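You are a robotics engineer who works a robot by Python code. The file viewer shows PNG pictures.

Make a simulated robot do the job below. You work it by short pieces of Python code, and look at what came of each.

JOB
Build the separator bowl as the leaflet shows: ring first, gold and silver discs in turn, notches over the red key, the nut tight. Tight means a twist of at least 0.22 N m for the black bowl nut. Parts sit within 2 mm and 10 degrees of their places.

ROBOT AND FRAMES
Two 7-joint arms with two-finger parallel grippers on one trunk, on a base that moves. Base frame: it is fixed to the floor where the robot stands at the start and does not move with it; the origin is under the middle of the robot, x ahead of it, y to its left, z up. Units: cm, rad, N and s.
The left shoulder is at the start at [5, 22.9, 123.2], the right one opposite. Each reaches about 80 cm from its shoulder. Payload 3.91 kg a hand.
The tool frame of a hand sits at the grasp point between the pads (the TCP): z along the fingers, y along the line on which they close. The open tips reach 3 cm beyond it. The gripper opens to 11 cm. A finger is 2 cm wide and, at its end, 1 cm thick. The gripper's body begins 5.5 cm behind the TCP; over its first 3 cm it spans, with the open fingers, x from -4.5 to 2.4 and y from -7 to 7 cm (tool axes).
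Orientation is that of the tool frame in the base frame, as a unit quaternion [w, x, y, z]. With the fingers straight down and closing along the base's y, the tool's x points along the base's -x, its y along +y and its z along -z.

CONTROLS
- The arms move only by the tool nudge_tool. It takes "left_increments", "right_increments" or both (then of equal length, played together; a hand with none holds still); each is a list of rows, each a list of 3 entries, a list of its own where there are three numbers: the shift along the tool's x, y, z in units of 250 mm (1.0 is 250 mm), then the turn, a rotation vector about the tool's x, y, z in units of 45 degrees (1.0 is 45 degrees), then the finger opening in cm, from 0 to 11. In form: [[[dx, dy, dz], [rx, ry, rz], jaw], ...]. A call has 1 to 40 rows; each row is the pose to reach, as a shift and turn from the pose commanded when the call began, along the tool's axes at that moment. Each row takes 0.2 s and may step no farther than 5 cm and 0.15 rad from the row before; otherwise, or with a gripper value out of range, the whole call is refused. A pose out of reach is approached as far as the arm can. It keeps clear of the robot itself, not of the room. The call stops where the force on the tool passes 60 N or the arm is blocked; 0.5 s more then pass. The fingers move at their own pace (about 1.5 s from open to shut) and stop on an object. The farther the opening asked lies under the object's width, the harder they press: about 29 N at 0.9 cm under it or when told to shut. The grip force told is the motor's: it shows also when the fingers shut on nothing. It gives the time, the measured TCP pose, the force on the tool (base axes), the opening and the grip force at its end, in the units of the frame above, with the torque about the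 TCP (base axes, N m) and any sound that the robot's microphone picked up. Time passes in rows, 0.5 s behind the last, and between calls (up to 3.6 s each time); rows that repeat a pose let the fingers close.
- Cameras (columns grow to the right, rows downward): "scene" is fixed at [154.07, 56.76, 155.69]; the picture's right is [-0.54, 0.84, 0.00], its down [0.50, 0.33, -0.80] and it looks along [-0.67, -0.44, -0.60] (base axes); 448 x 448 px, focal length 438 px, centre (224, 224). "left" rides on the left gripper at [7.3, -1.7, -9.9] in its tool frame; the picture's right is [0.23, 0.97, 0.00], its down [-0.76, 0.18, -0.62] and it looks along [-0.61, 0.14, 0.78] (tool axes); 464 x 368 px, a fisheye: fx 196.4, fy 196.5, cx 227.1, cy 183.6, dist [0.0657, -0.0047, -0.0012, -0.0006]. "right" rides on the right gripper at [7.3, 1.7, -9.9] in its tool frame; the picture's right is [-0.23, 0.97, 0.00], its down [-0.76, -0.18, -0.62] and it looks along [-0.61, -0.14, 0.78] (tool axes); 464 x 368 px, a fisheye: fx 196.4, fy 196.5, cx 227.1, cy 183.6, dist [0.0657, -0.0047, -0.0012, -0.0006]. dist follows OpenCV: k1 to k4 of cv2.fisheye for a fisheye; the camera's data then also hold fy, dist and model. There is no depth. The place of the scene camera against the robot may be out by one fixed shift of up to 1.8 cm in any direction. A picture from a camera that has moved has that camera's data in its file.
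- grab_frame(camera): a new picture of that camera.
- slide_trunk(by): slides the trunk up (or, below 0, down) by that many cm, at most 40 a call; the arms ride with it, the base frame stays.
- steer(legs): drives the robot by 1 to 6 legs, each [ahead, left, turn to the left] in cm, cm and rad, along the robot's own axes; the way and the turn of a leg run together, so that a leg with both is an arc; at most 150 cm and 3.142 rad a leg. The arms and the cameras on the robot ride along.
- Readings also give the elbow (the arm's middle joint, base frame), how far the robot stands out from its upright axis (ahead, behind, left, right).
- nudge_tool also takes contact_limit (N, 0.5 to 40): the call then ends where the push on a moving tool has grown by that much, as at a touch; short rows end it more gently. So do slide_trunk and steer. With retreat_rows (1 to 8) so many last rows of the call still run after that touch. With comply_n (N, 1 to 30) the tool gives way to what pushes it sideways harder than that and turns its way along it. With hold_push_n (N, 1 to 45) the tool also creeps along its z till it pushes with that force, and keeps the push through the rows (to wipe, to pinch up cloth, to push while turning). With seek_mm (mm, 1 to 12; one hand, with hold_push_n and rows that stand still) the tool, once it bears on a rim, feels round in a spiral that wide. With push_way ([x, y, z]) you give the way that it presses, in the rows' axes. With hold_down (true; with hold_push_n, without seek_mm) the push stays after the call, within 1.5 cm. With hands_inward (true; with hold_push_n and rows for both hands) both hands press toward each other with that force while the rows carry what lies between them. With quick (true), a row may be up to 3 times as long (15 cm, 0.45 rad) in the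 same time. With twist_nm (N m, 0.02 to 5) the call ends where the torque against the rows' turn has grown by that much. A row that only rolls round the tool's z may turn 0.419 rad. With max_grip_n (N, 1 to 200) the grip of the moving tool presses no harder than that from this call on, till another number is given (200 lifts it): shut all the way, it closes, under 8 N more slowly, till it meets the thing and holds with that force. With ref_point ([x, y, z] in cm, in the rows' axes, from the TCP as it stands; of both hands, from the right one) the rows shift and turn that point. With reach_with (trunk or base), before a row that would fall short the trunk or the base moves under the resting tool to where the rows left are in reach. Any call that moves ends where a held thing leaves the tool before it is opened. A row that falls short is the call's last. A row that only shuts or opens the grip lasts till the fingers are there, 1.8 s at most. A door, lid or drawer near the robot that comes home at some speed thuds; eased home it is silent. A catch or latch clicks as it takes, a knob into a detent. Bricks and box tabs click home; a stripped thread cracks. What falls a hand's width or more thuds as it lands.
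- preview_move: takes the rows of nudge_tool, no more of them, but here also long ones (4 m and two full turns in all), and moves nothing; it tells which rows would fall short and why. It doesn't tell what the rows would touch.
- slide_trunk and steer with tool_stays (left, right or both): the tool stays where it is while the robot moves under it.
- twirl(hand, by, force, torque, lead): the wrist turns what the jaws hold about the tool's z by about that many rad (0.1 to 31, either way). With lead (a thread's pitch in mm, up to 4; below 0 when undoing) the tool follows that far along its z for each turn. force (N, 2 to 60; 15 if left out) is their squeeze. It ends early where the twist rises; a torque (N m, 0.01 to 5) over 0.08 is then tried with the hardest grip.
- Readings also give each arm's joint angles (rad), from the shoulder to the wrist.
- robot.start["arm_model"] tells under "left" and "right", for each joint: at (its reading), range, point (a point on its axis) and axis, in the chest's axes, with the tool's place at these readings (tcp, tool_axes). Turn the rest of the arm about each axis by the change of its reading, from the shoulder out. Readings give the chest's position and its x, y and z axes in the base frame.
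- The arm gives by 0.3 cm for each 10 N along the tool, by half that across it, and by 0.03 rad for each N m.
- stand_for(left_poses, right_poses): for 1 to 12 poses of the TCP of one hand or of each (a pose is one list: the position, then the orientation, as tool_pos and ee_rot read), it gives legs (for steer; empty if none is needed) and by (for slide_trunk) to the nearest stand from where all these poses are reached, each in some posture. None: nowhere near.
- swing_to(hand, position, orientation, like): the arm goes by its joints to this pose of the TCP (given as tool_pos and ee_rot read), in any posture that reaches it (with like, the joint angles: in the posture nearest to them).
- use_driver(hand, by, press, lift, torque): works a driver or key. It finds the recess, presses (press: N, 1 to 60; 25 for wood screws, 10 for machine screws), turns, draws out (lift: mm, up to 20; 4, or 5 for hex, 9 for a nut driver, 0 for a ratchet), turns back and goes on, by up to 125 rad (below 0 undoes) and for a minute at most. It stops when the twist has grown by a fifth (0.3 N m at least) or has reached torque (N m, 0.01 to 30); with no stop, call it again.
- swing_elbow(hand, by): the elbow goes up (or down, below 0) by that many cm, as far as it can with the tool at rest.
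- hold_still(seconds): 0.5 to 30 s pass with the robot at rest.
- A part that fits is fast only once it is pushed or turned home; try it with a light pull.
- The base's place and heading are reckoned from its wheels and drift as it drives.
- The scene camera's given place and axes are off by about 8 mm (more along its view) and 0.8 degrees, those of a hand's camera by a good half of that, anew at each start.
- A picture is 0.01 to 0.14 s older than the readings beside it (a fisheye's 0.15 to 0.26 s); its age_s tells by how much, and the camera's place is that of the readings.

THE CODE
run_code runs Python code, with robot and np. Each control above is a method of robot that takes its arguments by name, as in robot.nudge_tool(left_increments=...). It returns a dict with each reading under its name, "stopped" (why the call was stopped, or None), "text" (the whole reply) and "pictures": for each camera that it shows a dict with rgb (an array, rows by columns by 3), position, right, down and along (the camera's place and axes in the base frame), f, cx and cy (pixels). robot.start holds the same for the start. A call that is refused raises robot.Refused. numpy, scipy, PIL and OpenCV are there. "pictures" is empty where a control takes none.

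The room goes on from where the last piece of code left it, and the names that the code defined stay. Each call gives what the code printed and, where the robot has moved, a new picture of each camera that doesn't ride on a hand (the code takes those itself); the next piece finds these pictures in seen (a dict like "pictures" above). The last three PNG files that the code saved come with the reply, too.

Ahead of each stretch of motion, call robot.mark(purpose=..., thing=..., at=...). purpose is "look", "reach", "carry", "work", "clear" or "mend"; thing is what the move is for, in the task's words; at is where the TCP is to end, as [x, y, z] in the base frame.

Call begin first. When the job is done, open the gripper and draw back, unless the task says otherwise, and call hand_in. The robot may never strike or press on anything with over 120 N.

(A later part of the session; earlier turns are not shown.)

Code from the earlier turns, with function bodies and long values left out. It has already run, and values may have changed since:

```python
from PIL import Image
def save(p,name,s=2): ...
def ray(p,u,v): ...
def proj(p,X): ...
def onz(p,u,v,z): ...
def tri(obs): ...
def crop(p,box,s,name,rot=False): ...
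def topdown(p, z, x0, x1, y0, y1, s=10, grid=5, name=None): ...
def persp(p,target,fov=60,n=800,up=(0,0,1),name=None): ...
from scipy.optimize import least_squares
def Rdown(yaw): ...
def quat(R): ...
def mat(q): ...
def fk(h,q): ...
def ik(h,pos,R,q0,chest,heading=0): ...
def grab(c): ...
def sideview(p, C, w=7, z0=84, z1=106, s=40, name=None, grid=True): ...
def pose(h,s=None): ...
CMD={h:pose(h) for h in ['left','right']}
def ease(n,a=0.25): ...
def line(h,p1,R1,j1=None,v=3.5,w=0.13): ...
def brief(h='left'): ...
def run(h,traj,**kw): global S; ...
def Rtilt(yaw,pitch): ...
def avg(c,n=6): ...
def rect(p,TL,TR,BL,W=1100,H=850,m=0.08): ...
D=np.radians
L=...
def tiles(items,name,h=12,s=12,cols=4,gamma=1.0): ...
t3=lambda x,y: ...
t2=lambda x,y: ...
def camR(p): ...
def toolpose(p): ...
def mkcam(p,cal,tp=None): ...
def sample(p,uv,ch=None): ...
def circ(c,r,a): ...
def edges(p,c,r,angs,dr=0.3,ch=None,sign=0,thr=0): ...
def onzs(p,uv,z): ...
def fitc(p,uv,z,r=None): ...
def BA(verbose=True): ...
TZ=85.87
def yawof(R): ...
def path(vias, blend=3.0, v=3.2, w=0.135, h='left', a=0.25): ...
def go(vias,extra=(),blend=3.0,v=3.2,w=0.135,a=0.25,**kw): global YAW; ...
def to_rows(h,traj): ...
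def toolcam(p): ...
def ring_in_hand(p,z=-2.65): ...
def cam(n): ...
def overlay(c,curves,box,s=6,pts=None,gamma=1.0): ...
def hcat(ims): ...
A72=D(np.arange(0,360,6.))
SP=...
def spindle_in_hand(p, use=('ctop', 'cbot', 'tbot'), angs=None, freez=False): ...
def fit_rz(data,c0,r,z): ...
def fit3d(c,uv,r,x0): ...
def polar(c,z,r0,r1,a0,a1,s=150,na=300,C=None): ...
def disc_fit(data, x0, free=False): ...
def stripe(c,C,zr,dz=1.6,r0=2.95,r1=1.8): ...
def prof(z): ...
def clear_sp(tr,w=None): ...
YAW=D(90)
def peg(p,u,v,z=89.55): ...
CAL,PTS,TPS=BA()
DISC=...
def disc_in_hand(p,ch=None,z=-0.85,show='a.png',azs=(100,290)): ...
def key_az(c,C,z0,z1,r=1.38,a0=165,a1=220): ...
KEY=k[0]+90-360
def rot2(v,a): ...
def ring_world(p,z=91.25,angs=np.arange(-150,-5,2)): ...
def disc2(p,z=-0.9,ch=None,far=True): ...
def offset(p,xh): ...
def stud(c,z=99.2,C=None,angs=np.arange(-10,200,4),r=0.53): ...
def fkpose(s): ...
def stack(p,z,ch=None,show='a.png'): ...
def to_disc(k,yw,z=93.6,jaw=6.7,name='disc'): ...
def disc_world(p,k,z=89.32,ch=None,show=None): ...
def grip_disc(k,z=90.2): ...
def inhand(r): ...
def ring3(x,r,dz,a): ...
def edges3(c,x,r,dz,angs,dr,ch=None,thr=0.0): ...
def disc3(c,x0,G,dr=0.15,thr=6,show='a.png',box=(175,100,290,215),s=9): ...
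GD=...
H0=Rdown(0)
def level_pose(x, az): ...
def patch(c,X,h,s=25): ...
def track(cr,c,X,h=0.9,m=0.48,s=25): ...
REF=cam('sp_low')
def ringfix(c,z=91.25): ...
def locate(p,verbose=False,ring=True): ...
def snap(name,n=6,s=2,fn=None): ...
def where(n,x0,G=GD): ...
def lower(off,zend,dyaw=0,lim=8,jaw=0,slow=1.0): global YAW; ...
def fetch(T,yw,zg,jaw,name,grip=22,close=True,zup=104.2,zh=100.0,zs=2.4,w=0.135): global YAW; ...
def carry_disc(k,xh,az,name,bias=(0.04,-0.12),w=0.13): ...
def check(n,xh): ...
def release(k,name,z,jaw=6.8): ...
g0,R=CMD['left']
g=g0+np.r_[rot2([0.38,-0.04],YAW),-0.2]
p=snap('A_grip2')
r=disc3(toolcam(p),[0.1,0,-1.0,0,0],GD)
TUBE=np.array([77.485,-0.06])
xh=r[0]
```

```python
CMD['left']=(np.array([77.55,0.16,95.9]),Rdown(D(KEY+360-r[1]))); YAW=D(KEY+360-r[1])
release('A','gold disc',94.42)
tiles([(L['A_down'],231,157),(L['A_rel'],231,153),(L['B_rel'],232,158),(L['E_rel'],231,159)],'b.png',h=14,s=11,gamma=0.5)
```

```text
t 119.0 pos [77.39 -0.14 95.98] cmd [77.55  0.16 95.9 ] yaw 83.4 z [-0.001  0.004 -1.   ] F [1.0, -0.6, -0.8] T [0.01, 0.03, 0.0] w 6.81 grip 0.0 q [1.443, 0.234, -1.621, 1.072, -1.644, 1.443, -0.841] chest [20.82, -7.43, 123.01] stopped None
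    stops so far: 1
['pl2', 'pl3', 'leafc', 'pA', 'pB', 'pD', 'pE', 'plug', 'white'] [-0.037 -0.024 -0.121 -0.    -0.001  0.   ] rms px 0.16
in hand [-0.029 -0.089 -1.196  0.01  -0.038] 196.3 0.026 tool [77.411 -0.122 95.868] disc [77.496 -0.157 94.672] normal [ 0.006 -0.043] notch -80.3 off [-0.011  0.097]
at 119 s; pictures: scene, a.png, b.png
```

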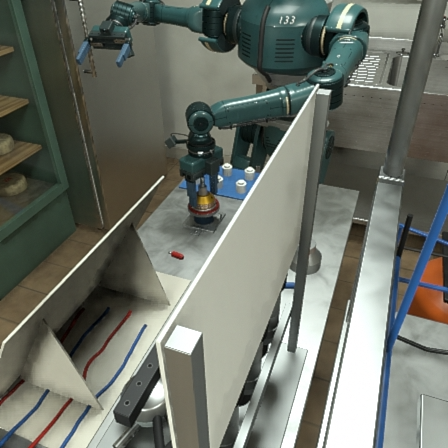

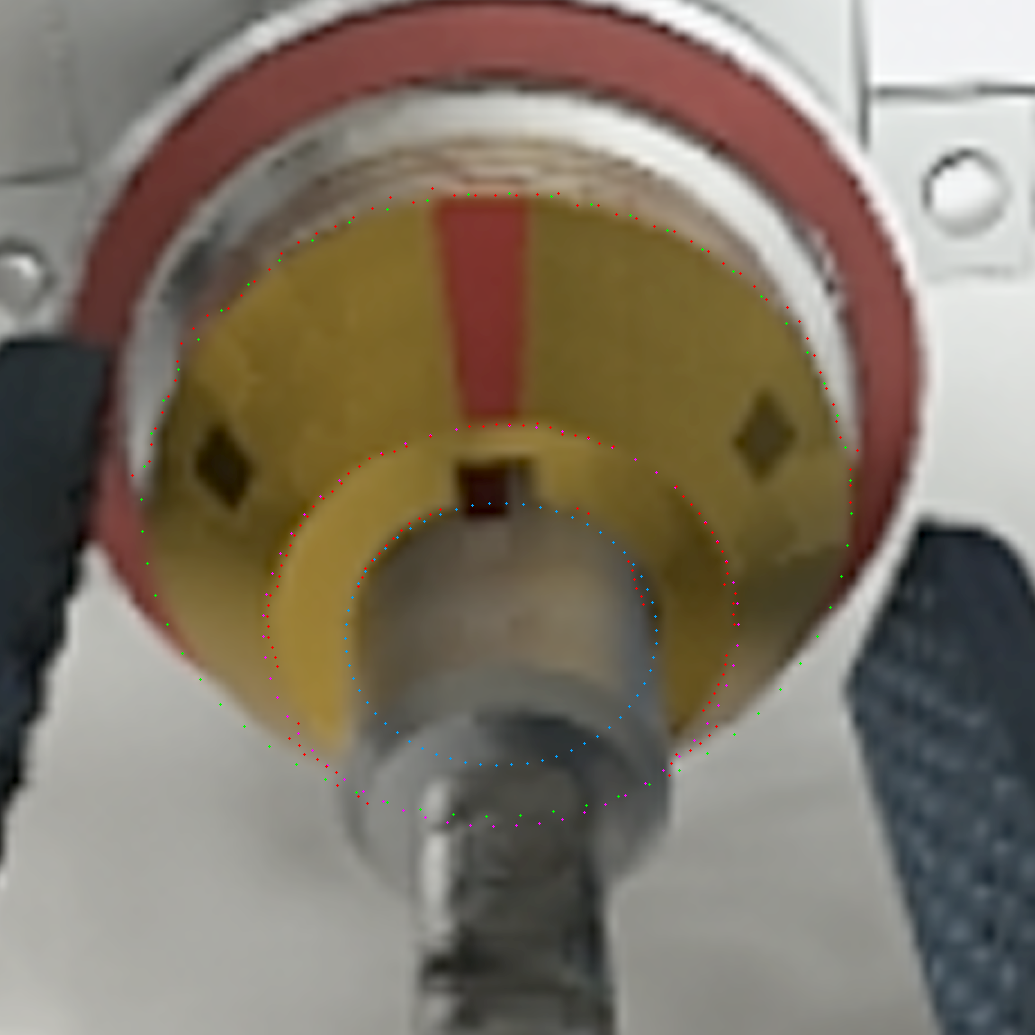

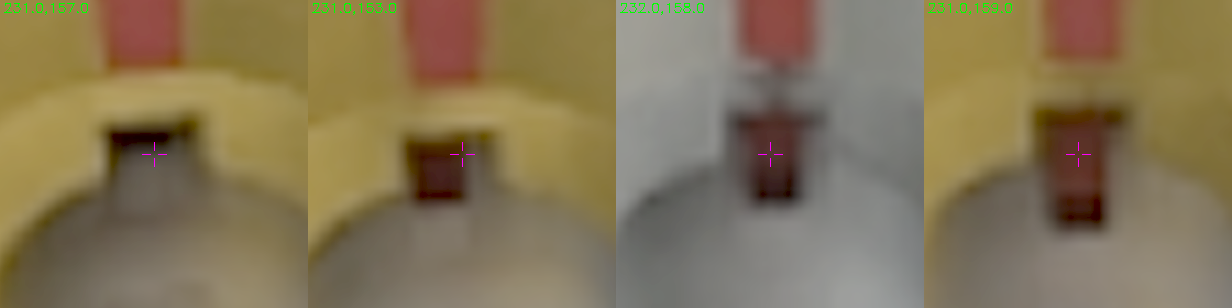

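```python
CMD['left']=(np.array([77.51,0.04,95.92]),CMD['left'][1])
DISC['C']=np.array([55.8,-15.07])
fetch(DISC['C'],D(49),90.2,7.0,"silver disc")
p=snap('C_grip',fn='b.png'); r=disc3(toolcam(p),[0,0,-0.98,0,0],GD); print(r,toolpose(p)[0])
```

```text
t 124.3 pos [ 56.02 -14.88  89.98] cmd [ 55.8  -15.07  90.2 ] yaw 48.8 z [ 0.001  0.007 -1.   ] F [-0.1, -0.4, -0.6] T [0.0, 0.03, -0.02] w 5.83 grip 19.7 q [1.339, 0.023, -1.782, 1.616, -1.819, 1.377, -0.649] chest [20.82, -7.43, 123.01] stopped None
    stops so far: 1
(array([-0.083,  0.029, -0.735, -0.003,  0.012]), np.float64(193.6042343361954), 0.013) [ 55.925 -14.917  89.92 ]
at 124 s; pictures: scene, b.png, a.png
```

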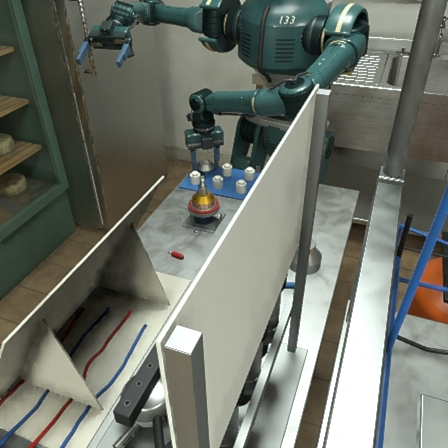

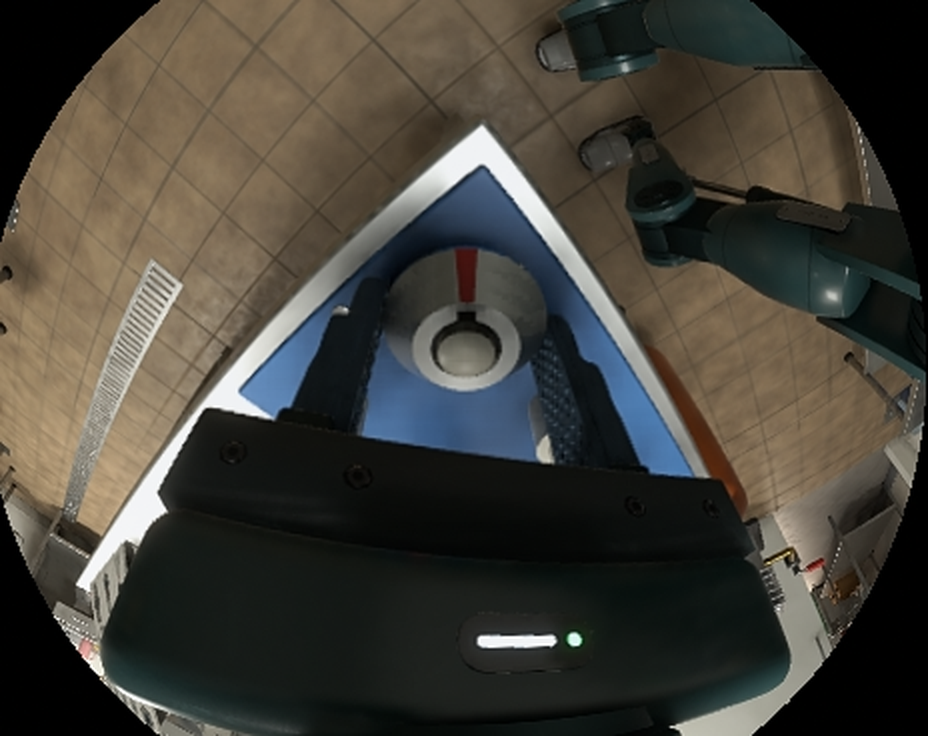

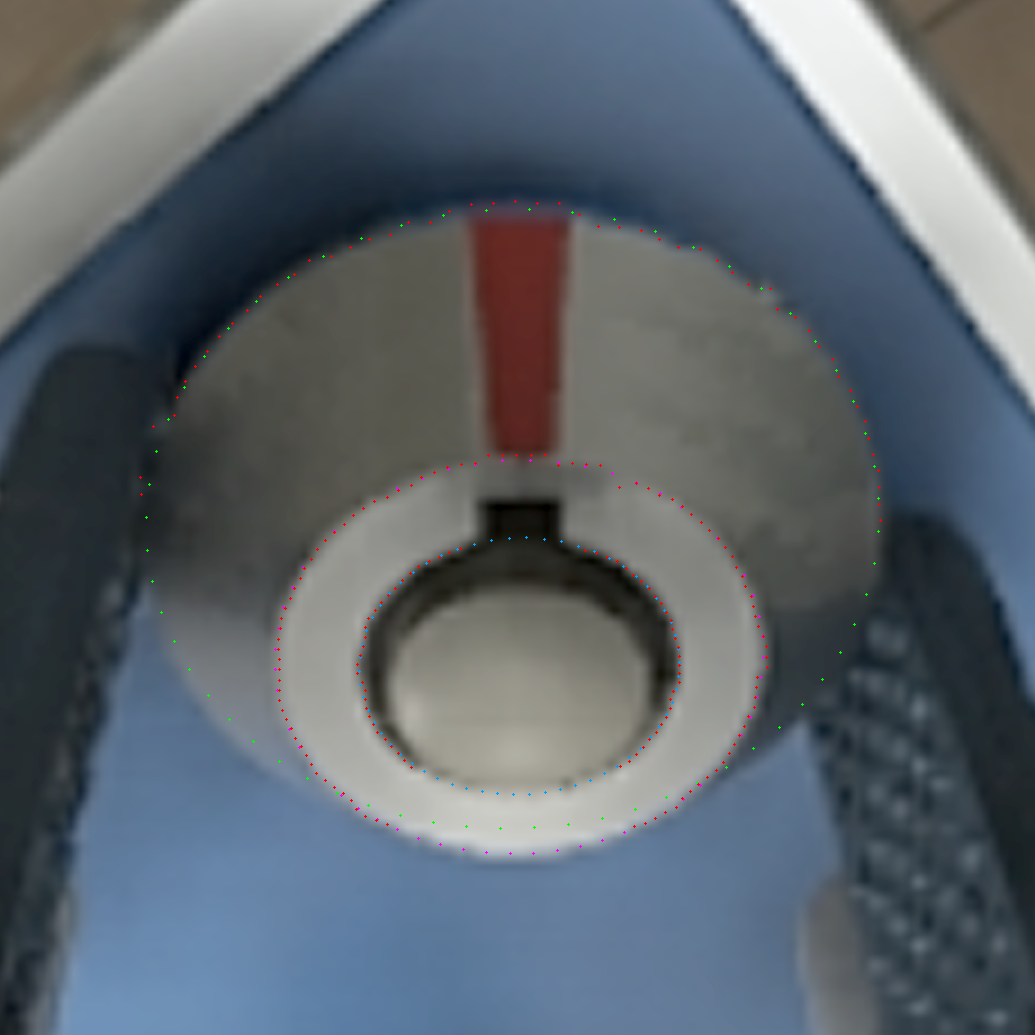

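```python
CMD['left']=(CMD['left'][0]-[0,0,0.12],CMD['left'][1])
xh=r[0]; off=carry_disc('C',xh,r[1],"silver disc",bias=(0.0,-0.08))
```

```text
t 129.4 pos [77.53  0.16 98.01] cmd [77.52  0.1  98.04] yaw 88.2 z [ 0.004 -0.001 -1.   ] F [-1.1, -0.2, 0.5] T [0.01, -0.02, 0.02] w 5.82 grip 19.9 q [1.466, 0.251, -1.588, 1.098, -1.644, 1.482, -0.75] chest [20.82, -7.43, 123.01] stopped None
    stops so far: 1
['boltF', 'pl2', 'pl3', 'leafc', 'pA', 'pB', 'pE', 'plug', 'plugb', 'white'] [-0.122 -0.046  0.108  0.001 -0.     0.001] rms px 0.08
tool [77.447  0.04  98.023] disc [77.418 -0.043 97.288] off [ 0.067 -0.017] | fit now (array([-0.078,  0.035, -0.763, -0.001,  0.012]), np.float64(193.67286332777059), 0.019)
at 129 s; pictures: scene, a.png
```

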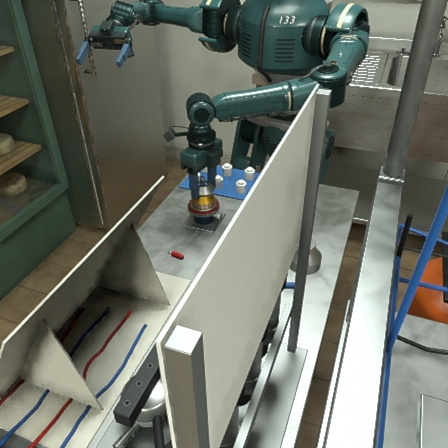

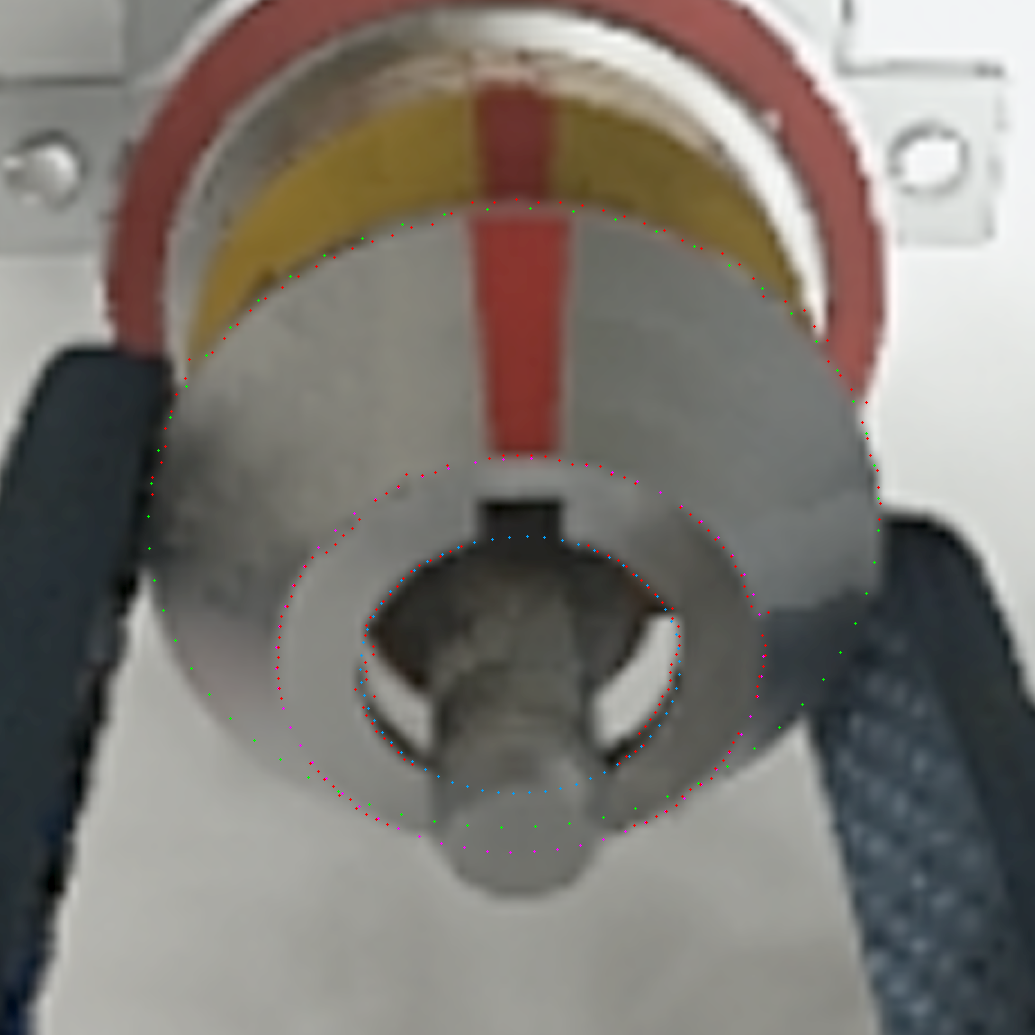

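```python
lower([0.045,-0.02],96.18,dyaw=D(0.6))
check('C_down',xh)
```

```text
t 131.9 pos [77.59  0.05 96.28] cmd [77.56  0.08 96.18] yaw 89.2 z [ 0.003  0.003 -1.   ] F [0.3, 0.2, 0.9] T [0.03, 0.0, 0.0] w 5.82 grip 20.0 q [1.438, 0.234, -1.6, 1.066, -1.656, 1.459, -0.749] chest [20.8, -7.43, 123.02] stopped None
    stops so far: 1
['boltF', 'boltN', 'pl2', 'pl3', 'leafc', 'pA', 'pB', 'pD', 'pE', 'plug', 'plugb', 'white'] [-0.073 -0.048  0.09  -0.     0.    -0.001] rms px 0.12
tool [77.54  -0.028 96.258] disc [77.51  -0.109 95.522] off [-0.025  0.049] | fit now (array([-0.104,  0.025, -0.737,  0.008,  0.025]), np.float64(193.8392537604189), 0.026)
at 132 s; pictures: scene, a.png
```

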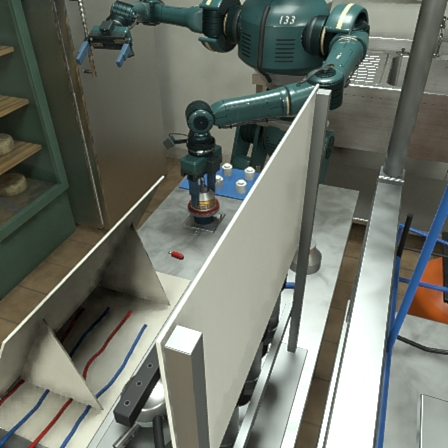

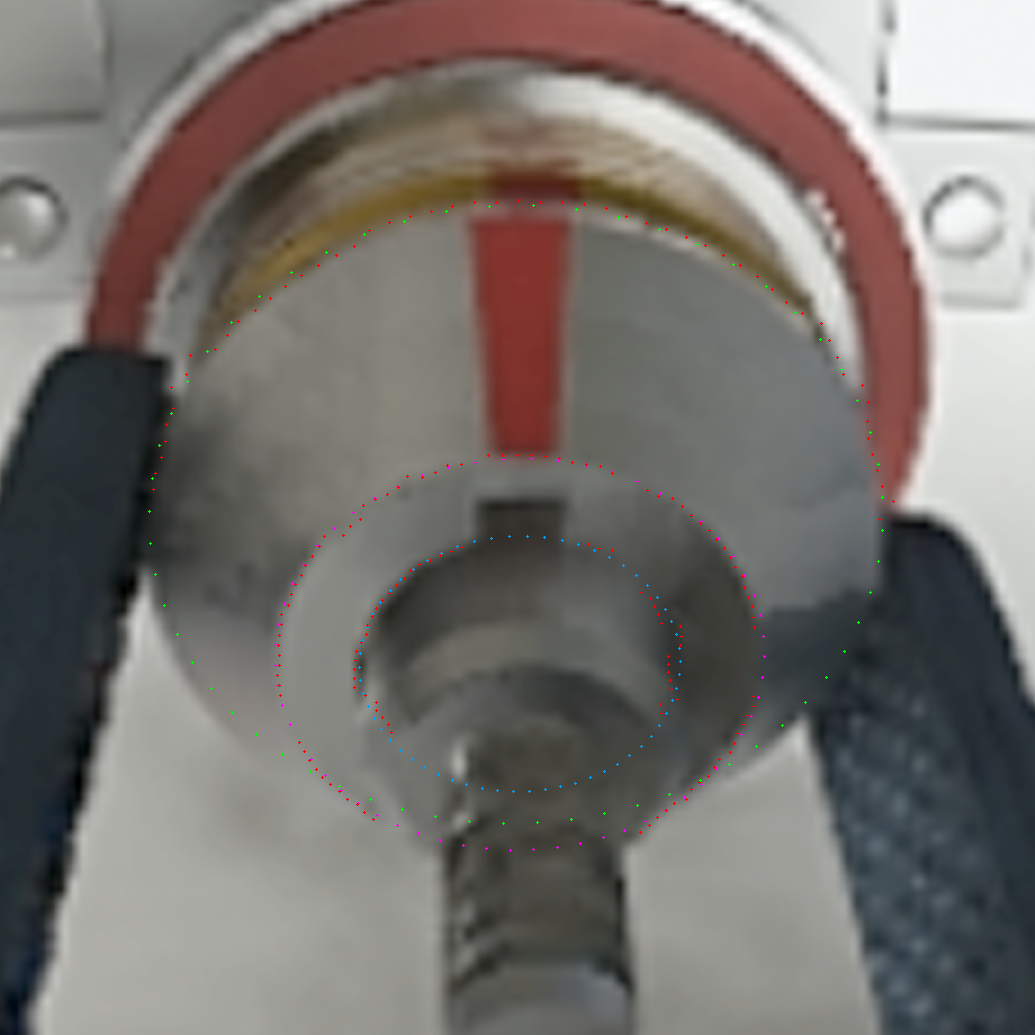

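```python
release('C','silver disc',94.73)
tiles([(L['C_down'],233,157),(L['C_rel'],232,152),(L['A_rel'],231,153),(L['B_rel'],232,158)],'b.png',h=14,s=11,gamma=0.5)
```

```text
t 132.8 pos [77.75  0.09 96.23] cmd [77.56  0.08 96.18] yaw 89.2 z [ 0.003  0.003 -1.   ] F [0.2, -0.1, -1.0] T [-0.02, 0.0, 0.01] w 6.84 grip 0.1 q [1.438, 0.234, -1.6, 1.065, -1.656, 1.457, -0.75] chest [20.82, -7.42, 123.01] stopped None
    stops so far: 1
['boltF', 'boltN', 'pl2', 'pl3', 'leafc', 'pA', 'pB', 'pD', 'pE', 'plug', 'plugb', 'white'] [-0.114 -0.095  0.009 -0.     0.001 -0.002] rms px 0.08
in hand [-0.106  0.135 -1.337  0.02  -0.023] 193.6 0.024 tool [77.615  0.032 96.148] disc [77.478 -0.068 94.81 ] normal [ 0.019 -0.026] notch -77.4 off [0.007 0.008]
at 133 s; pictures: scene, a.png, b.png
```

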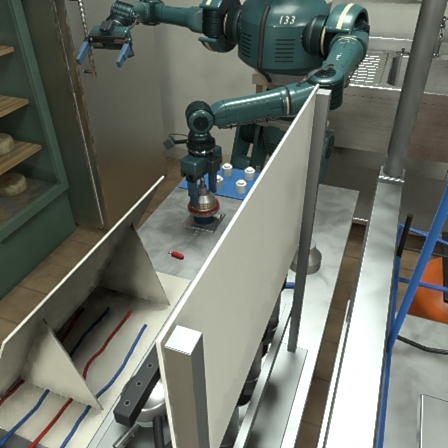

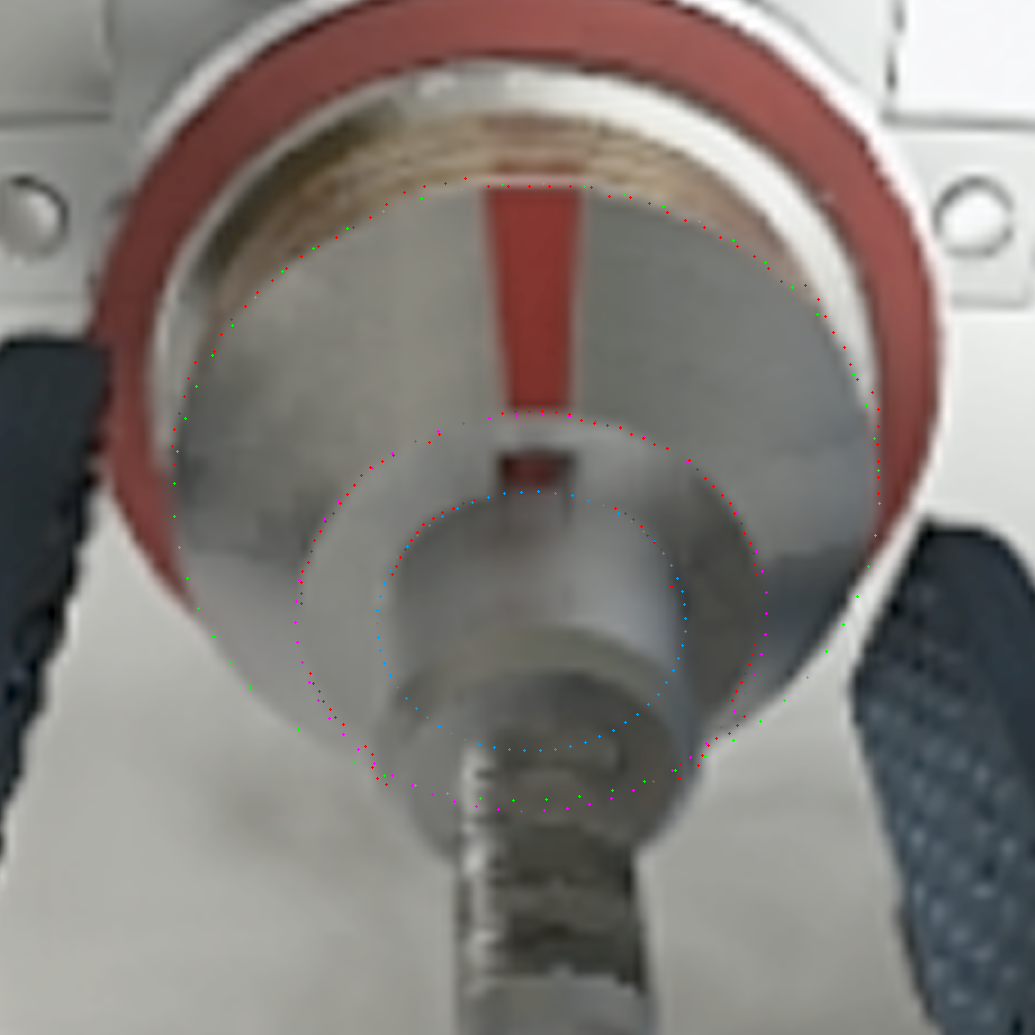

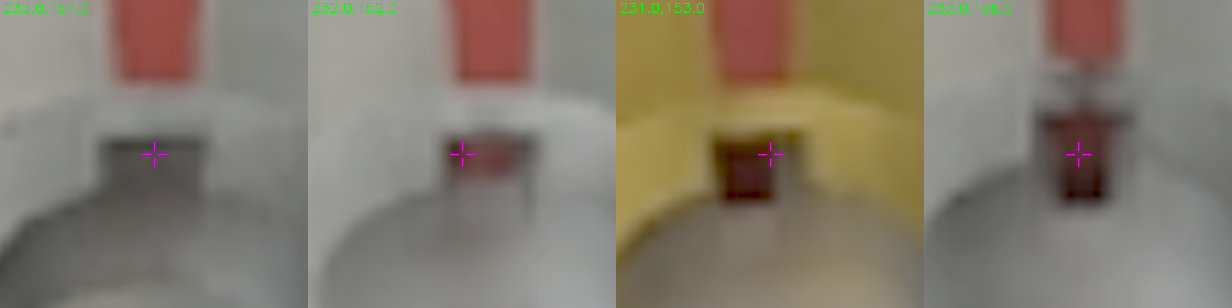

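```python
def fitmulti(views,x0,angs=np.arange(0,360,4),dr=0.25,thr=6,rel=False):
    x=np.array(x0,float)
    for it in range(4):
        rays=[]
        for v in views:
            c=cam(v); d=c['position']-x[:3]; az=np.degrees(np.arctan2(d[1],d[0])) if rel else 0
            uv=edges3(c,np.r_[x[:3],0,0],x[3],0,az+angs,dr,thr=thr); rays.append((c['position'],np.array([ray(c,*q)[1] for q in uv]).reshape(-1,3)))
        f=lambda x:np.concatenate([np.linalg.norm((o+d*((x[2]-o[2])/d[:,2])[:,None])[:,:2]-x[:2],axis=1)-x[3] for o,d in rays])
        s=least_squares(f,x,loss='soft_l1',f_scale=0.03); x=s.x
    return x,round(float(np.median(np.abs(s.fun))),3)
Wt,e=tri([(cam('A_grip'),*t2(326,171)),(REF,*t3(1167,676)),(cam('sp_hover'),*t3(1093,571)),(cam('slip'),*t3(1281,423)),(cam('P1'),*t2(432,156))]); print(Wt,e)
WH=np.array([51.17,6.28])
ims=[sideview(cam(v),WH,4,83,95,50) for v in ['sp_low','ring_set','slip']]
Image.fromarray(hcat(ims)).save('a.png')
Ht,e=tri([(cam('P1'),*t2(550,403)),(cam('D_hover'),*t3(167,778)),(cam('slip'),*t3(668,678))]); print(Ht,e)
for v in ['slip','ring_hover','P1','D_hover']:
    c=cam(v); x=np.array([79.0,29.2,3.7])
    for it in range(3):
        d=c['position'][:2]-x[:2]; az=np.degrees(np.arctan2(d[1],d[0])); uv=edges(c,(x[0],x[1],TZ),3.72,az+np.arange(-75,75,3),0.5,None,1); x,e=fitc(c,uv,TZ)
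    print(v,x,e)
ims=[sideview(cam(v),(79.0,29.2),5,81,96,44) for v in ['D_hover','slip','P1']]
Image.fromarray(hcat(ims)).save('b.png')
ims=[sideview(cam(v),PTS['nut'],3,83,90,70) for v in ['E_grip','ring2_touch','F_hover']]
Image.fromarray(hcat(ims)).save('c.png')
```

```text
[51.028  6.249 90.888] [0.02, 0.05, 0.05, 0.05, 0.02]
[78.998 29.467 92.112] [0.05, 0.13, 0.12]
slip [79.019 29.506  3.853] 0.028634559009005134
ring_hover [79.126 29.549  3.877] 0.024887036063113044
P1 [79.055 29.421  3.851] 0.03682633414079062
D_hover [78.813 28.879  3.484] 0.04142692343049115
at 133 s; pictures: a.png, b.png, c.png
```

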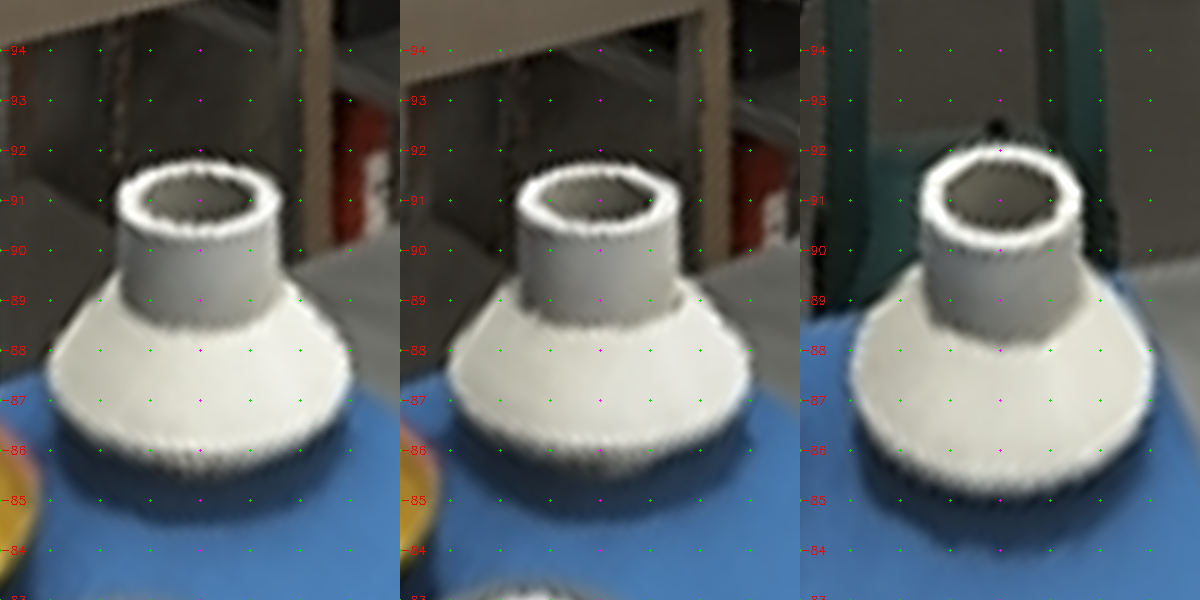

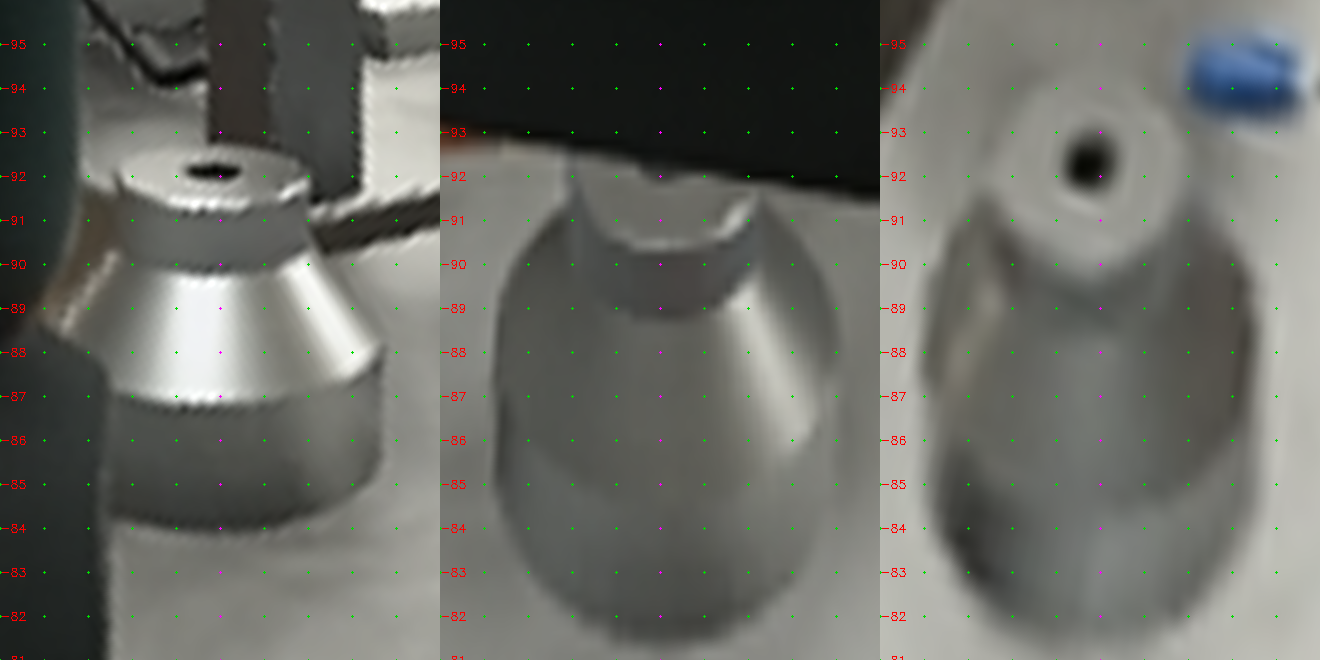

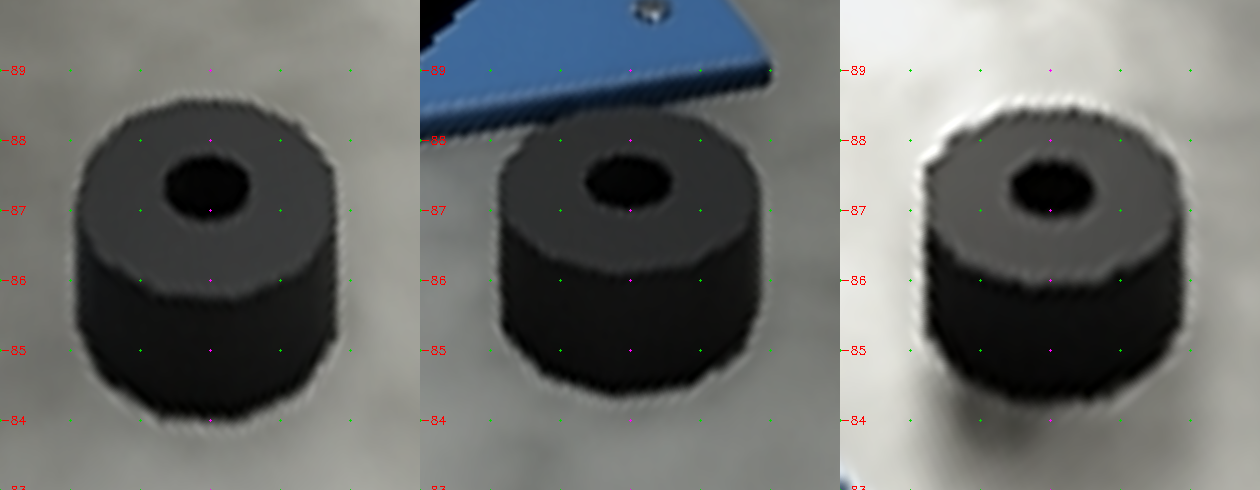

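```python
WH=np.array([51.1,6.24])
fetch(WH,D(90),92.6,4.8,"white top disc",zh=101.5)
p=snap('W_grip',fn='b.png')
GW=[(1.6,0,np.arange(0,360,3)),(1.19,0,np.arange(0,360,4)),(3.0,-3.25,np.arange(135,250,3))]
r=disc3(toolcam(p),[0,0,-1.7,0,0],GW,dr=0.2); print(r,toolpose(p)[0])
```

```text
t 138.2 pos [51.17  6.26 92.65] cmd [51.1   6.24 92.6 ] yaw 89.8 z [ 0.  0. -1.] F [0.1, -1.2, 0.3] T [-0.04, 0.01, 0.04] w 3.02 grip 20.3 q [1.304, 0.778, -1.738, 2.278, -1.948, 1.431, -0.031] chest [20.82, -7.43, 123.07] stopped None
    stops so far: 1
(array([-0.002,  0.006, -1.526, -0.01 ,  0.008]), np.float64(199.24598033755444), 0.013) [51.191  6.3   92.554]
at 138 s; pictures: scene, b.png, a.png
```

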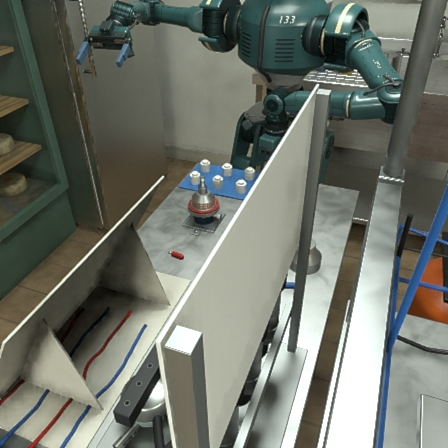

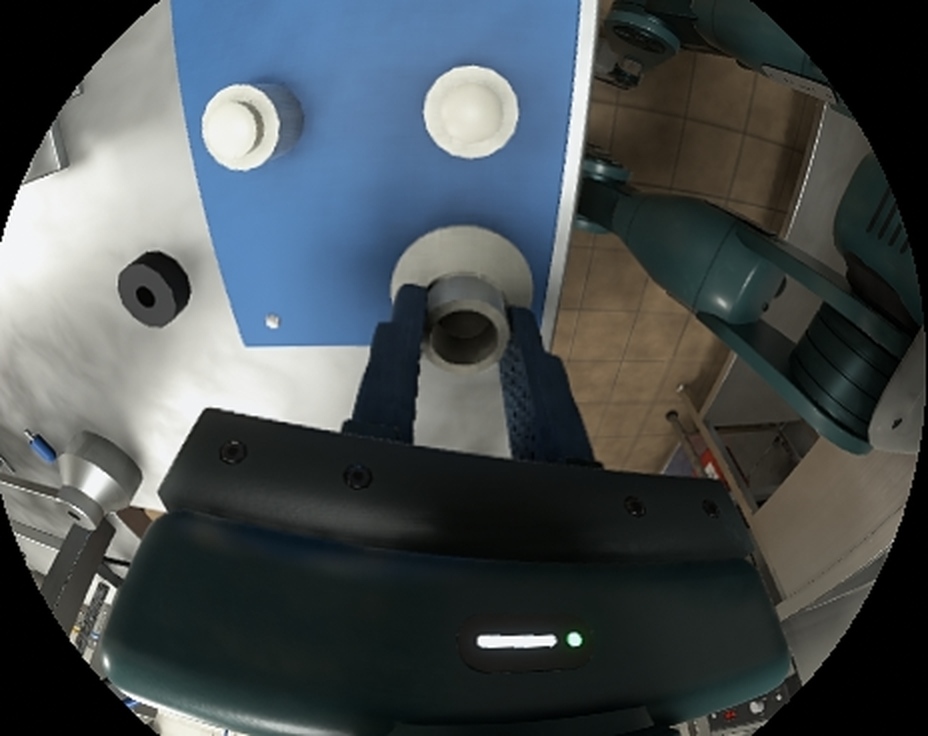

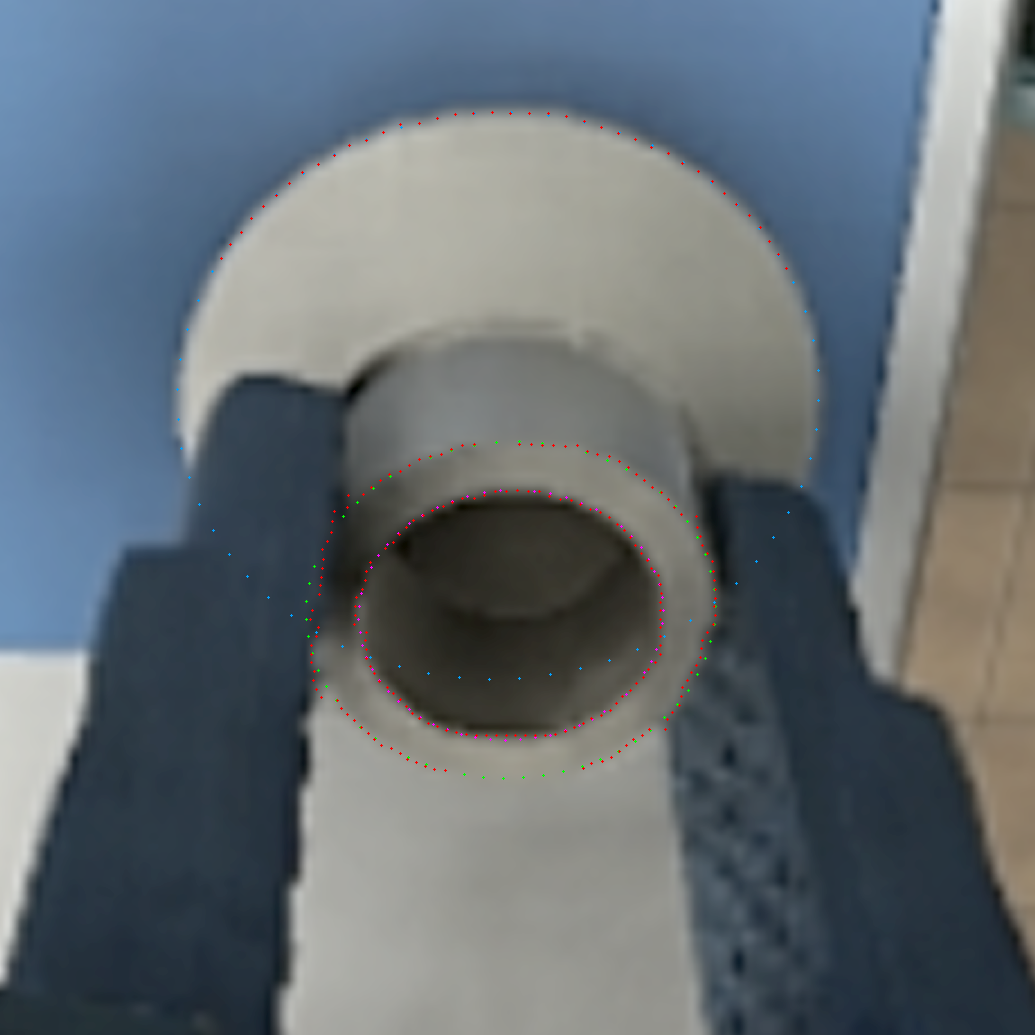

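```python
xh=np.array([0.05,0.02,-3.25,0,0]); yw=YAW
T=TUBE-[0.0,-0.08]-rot2(xh,yw); g=CMD['left'][0]; zo=100.55
robot.mark(purpose="carry",thing="white top disc",at=[round(T[0],2),round(T[1],2),98.3])
vias=[((g[0],g[1],96),yw,0),((g[0]+5,g[1]-1.2,106),yw,0),((*T,106.5),yw,0),((*T,zo+0.7),yw,0)]
print(min(p[2]-4.9 for p,R,j in path(vias,[2,7,2],v=0.3) if 0.8<np.linalg.norm(p[:2]-SP)<5.5))
go(vias,extra=[(np.r_[T,zo+e],Rdown(yw),0) for e in (0.3,0.08,0.01,0)],blend=[2,7,2],v=2.6,a=0.25)
p=snap('W_over'); t,R=locate(p,True); print(t,t+R@H0.T@xh[:3],'off',TUBE-(t+R@H0.T@xh[:3])[:2],disc3(toolcam(p),r[0],GW))
```

```text
101.40670106558704
t 143.1 pos [ 77.61   0.   100.64] cmd [ 77.5   -0.03 100.55] yaw 89.8 z [ 0.  0. -1.] F [-0.1, 0.3, -0.8] T [-0.02, -0.01, -0.03] w 3.01 grip 20.4 q [1.513, 0.248, -1.583, 1.1, -1.607, 1.522, -0.719] chest [20.82, -7.43, 123.04] stopped None
    stops so far: 1
['pl2', 'pl3', 'leafc', 'pA', 'pB', 'pE', 'plug', 'plugb'] [-0.074  0.089 -0.023  0.    -0.     0.001] rms px 0.08
[ 77.552   0.003 100.575] [77.532  0.052 97.325] off [-0.047 -0.112] (array([ 0.027,  0.028, -1.566, -0.013,  0.007]), np.float64(217.50862828172433), 0.017)
at 143 s; pictures: scene, a.png
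```

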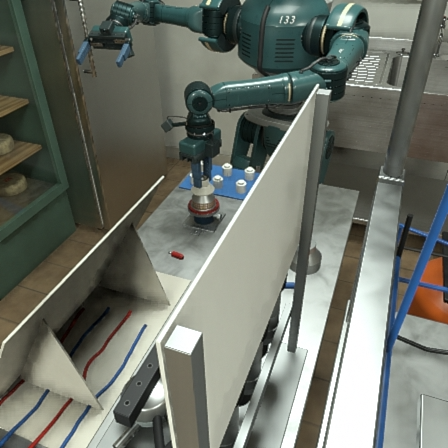

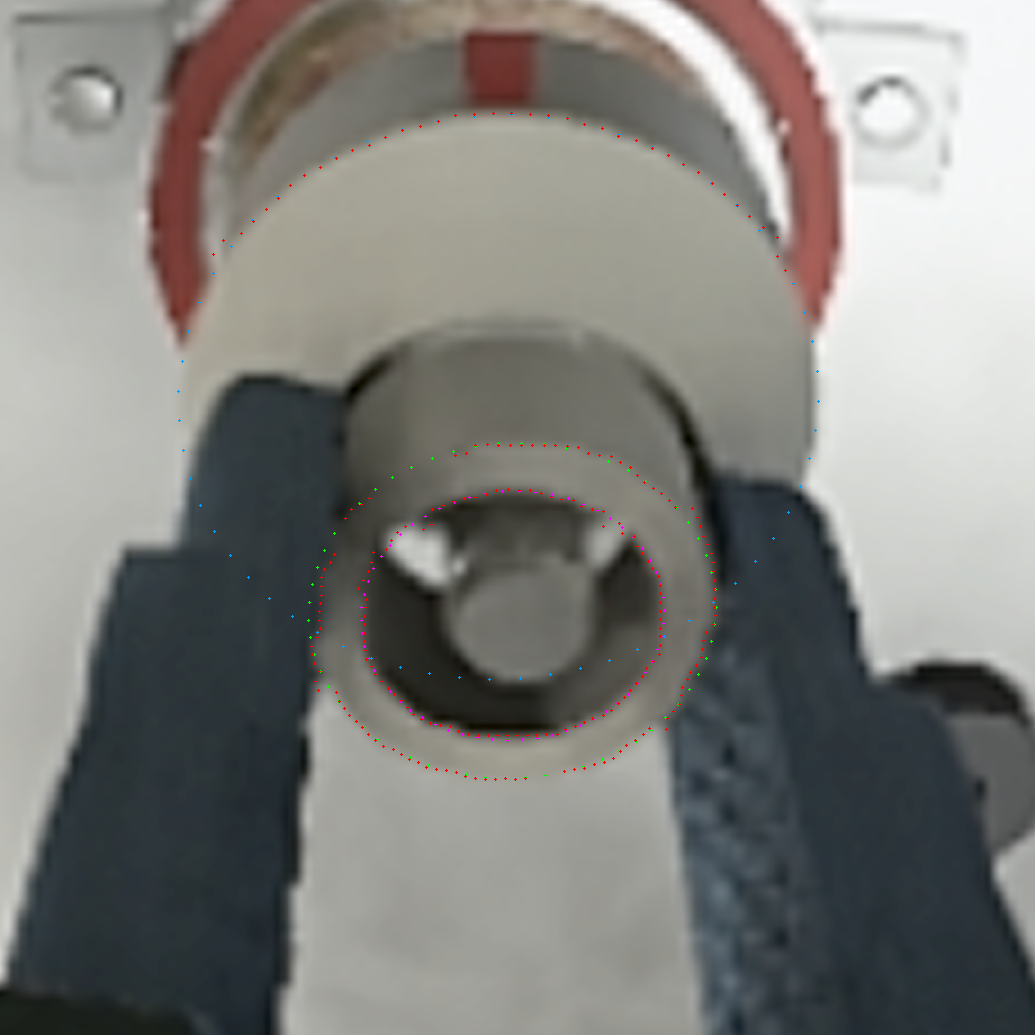

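```python
g=CMD['left'][0]+[-0.045,-0.07,0]; R=CMD['left'][1]
zs=[100.5]+list(np.arange(100.35,99.5,-0.17))+[99.3,99.05,98.8,98.6,98.45,98.32,98.2,98.08,97.96,97.85]
run('left',[(np.array([g[0],g[1],z]),R,0) for z in zs],contact_limit=8)
p=snap('W_down'); t,R_=locate(p,True); print(t,t+R_@H0.T@xh[:3],disc3(toolcam(p),r[0],GW))
```

```text
t 146.9 pos [77.58 -0.13 98.46] cmd [77.58 -0.13 98.46] yaw 89.8 z [ 0.  0. -1.] F [0.1, 0.4, -0.4] T [-0.04, 0.0, 0.0] w 3.01 grip 19.9 q [1.478, 0.241, -1.597, 1.087, -1.627, 1.487, -0.723] chest [20.81, -7.42, 123.03] stopped stopped in row 16 (left hand): the force on the tool changed by as much as was asked; the commanded pose now lies on the row's line, as far along as the tool got
    stops so far: 1 | stopped in row 16 (left hand): the force on the tool changed by as much as was asked; the commanded pose now lies on the row's line, as far along as the tool got
['pl2', 'pl3', 'leafc', 'pA', 'pB', 'pE', 'plug', 'plugb'] [-0.063 -0.015 -0.004 -0.     0.001  0.001] rms px 0.1
[77.512 -0.151 98.388] [77.491 -0.104 95.138] (array([ 0.01 ,  0.018, -1.538, -0.007, -0.001]), np.float64(215.79041235317382), 0.017)
at 147 s; pictures: scene, a.png
```

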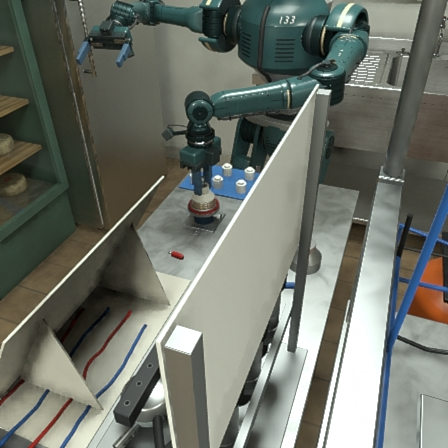

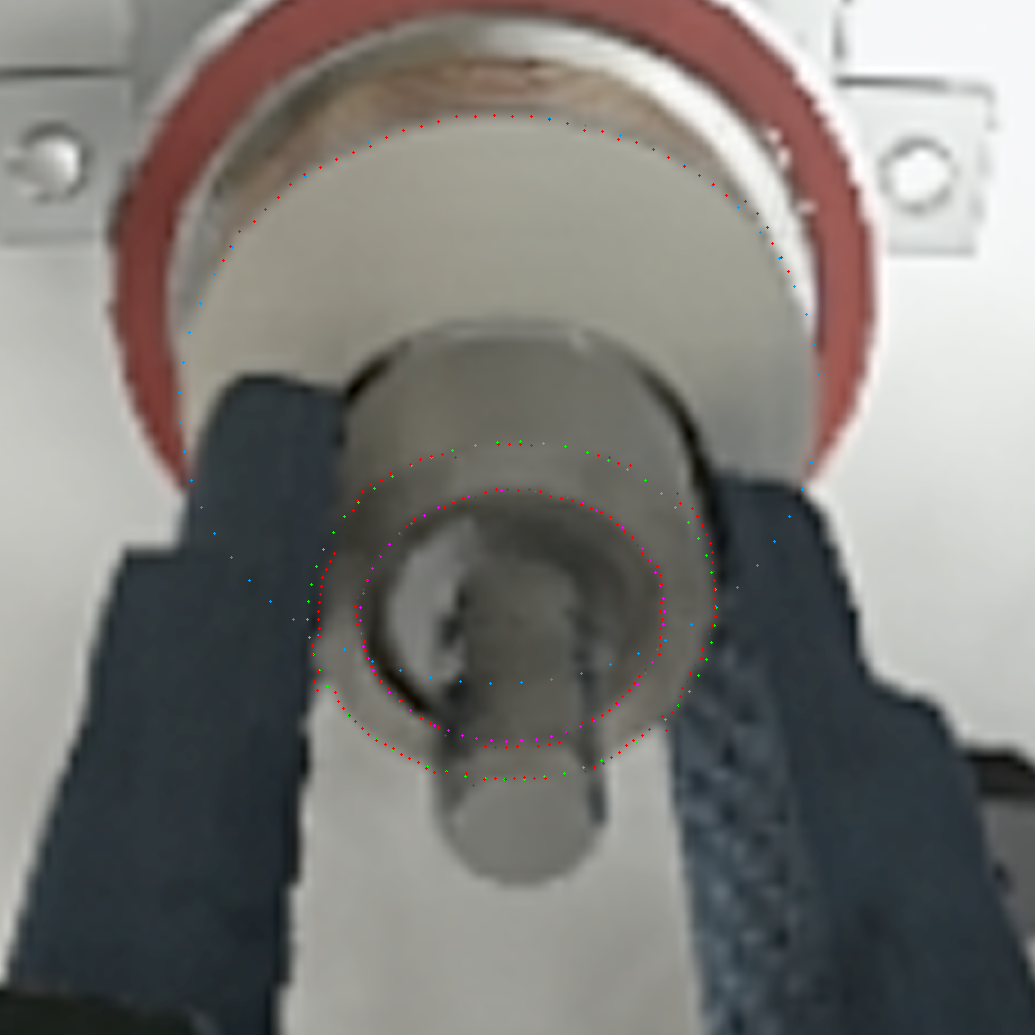

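```python
CMD['left']=(np.array([g[0]+0.03,g[1],98.36]),R)
robot.mark(purpose="clear",thing="white top disc",at=[77.5,0,104])
run('left',[(CMD['left'][0],R,4.6)])
p=snap('W_rel'); t,R_=locate(p,True); xw=disc3(toolcam(p),r[0],GW,show='c.png')[0]; print(xw,t+R_@H0.T@xw[:3])
HD=np.array([79.03,29.47])
fetch(HD,D(90),94.0,6.2,"hood",grip=28,zup=104.5,zh=102)
p=snap('H_grip',fn='b.png')
GH=[(2.15,0,np.arange(0,360,3)),(0.65,0,np.arange(0,360,6))]
Image.fromarray(overlay(toolcam(p),[circ((0,0,z),rr,A72) for rr,z in [(2.15,-1.85),(0.65,-1.85),(2.15,-3.2),(3.85,-5.7),(3.85,-8.13)]],(175,85,290,200),9,gamma=0.7)).save('a.png')
```

```text
t 147.5 pos [77.5  -0.02 98.41] cmd [77.49 -0.1  98.36] yaw 89.8 z [ 0.  0. -1.] F [-0.3, 0.1, 0.8] T [0.01, 0.01, 0.05] w 4.62 grip 0.0 q [1.477, 0.246, -1.599, 1.093, -1.628, 1.485, -0.721] chest [20.82, -7.43, 123.04] stopped None
    stops so far: 1
['pl2', 'pl3', 'leafc', 'pA', 'pB', 'pE', 'plug', 'plugb'] [-0.06  -0.03  -0.108 -0.    -0.001  0.   ] rms px 0.09
[-0.017 -0.031 -1.449 -0.008  0.011] [77.462 -0.103 96.822]
t 152.7 pos [79.31 29.51 94.16] cmd [79.03 29.47 94.  ] yaw 89.9 z [ 0.  0. -1.] F [-0.7, 0.5, 0.9] T [0.04, 0.0, -0.01] w 4.42 grip 28.9 q [1.384, 0.721, -1.562, 0.956, -1.62, 1.398, -1.332] chest [20.83, -7.42, 123.04] stopped None
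    stops so far: 1
at 153 s; pictures: scene, c.png, b.png, a.png
```

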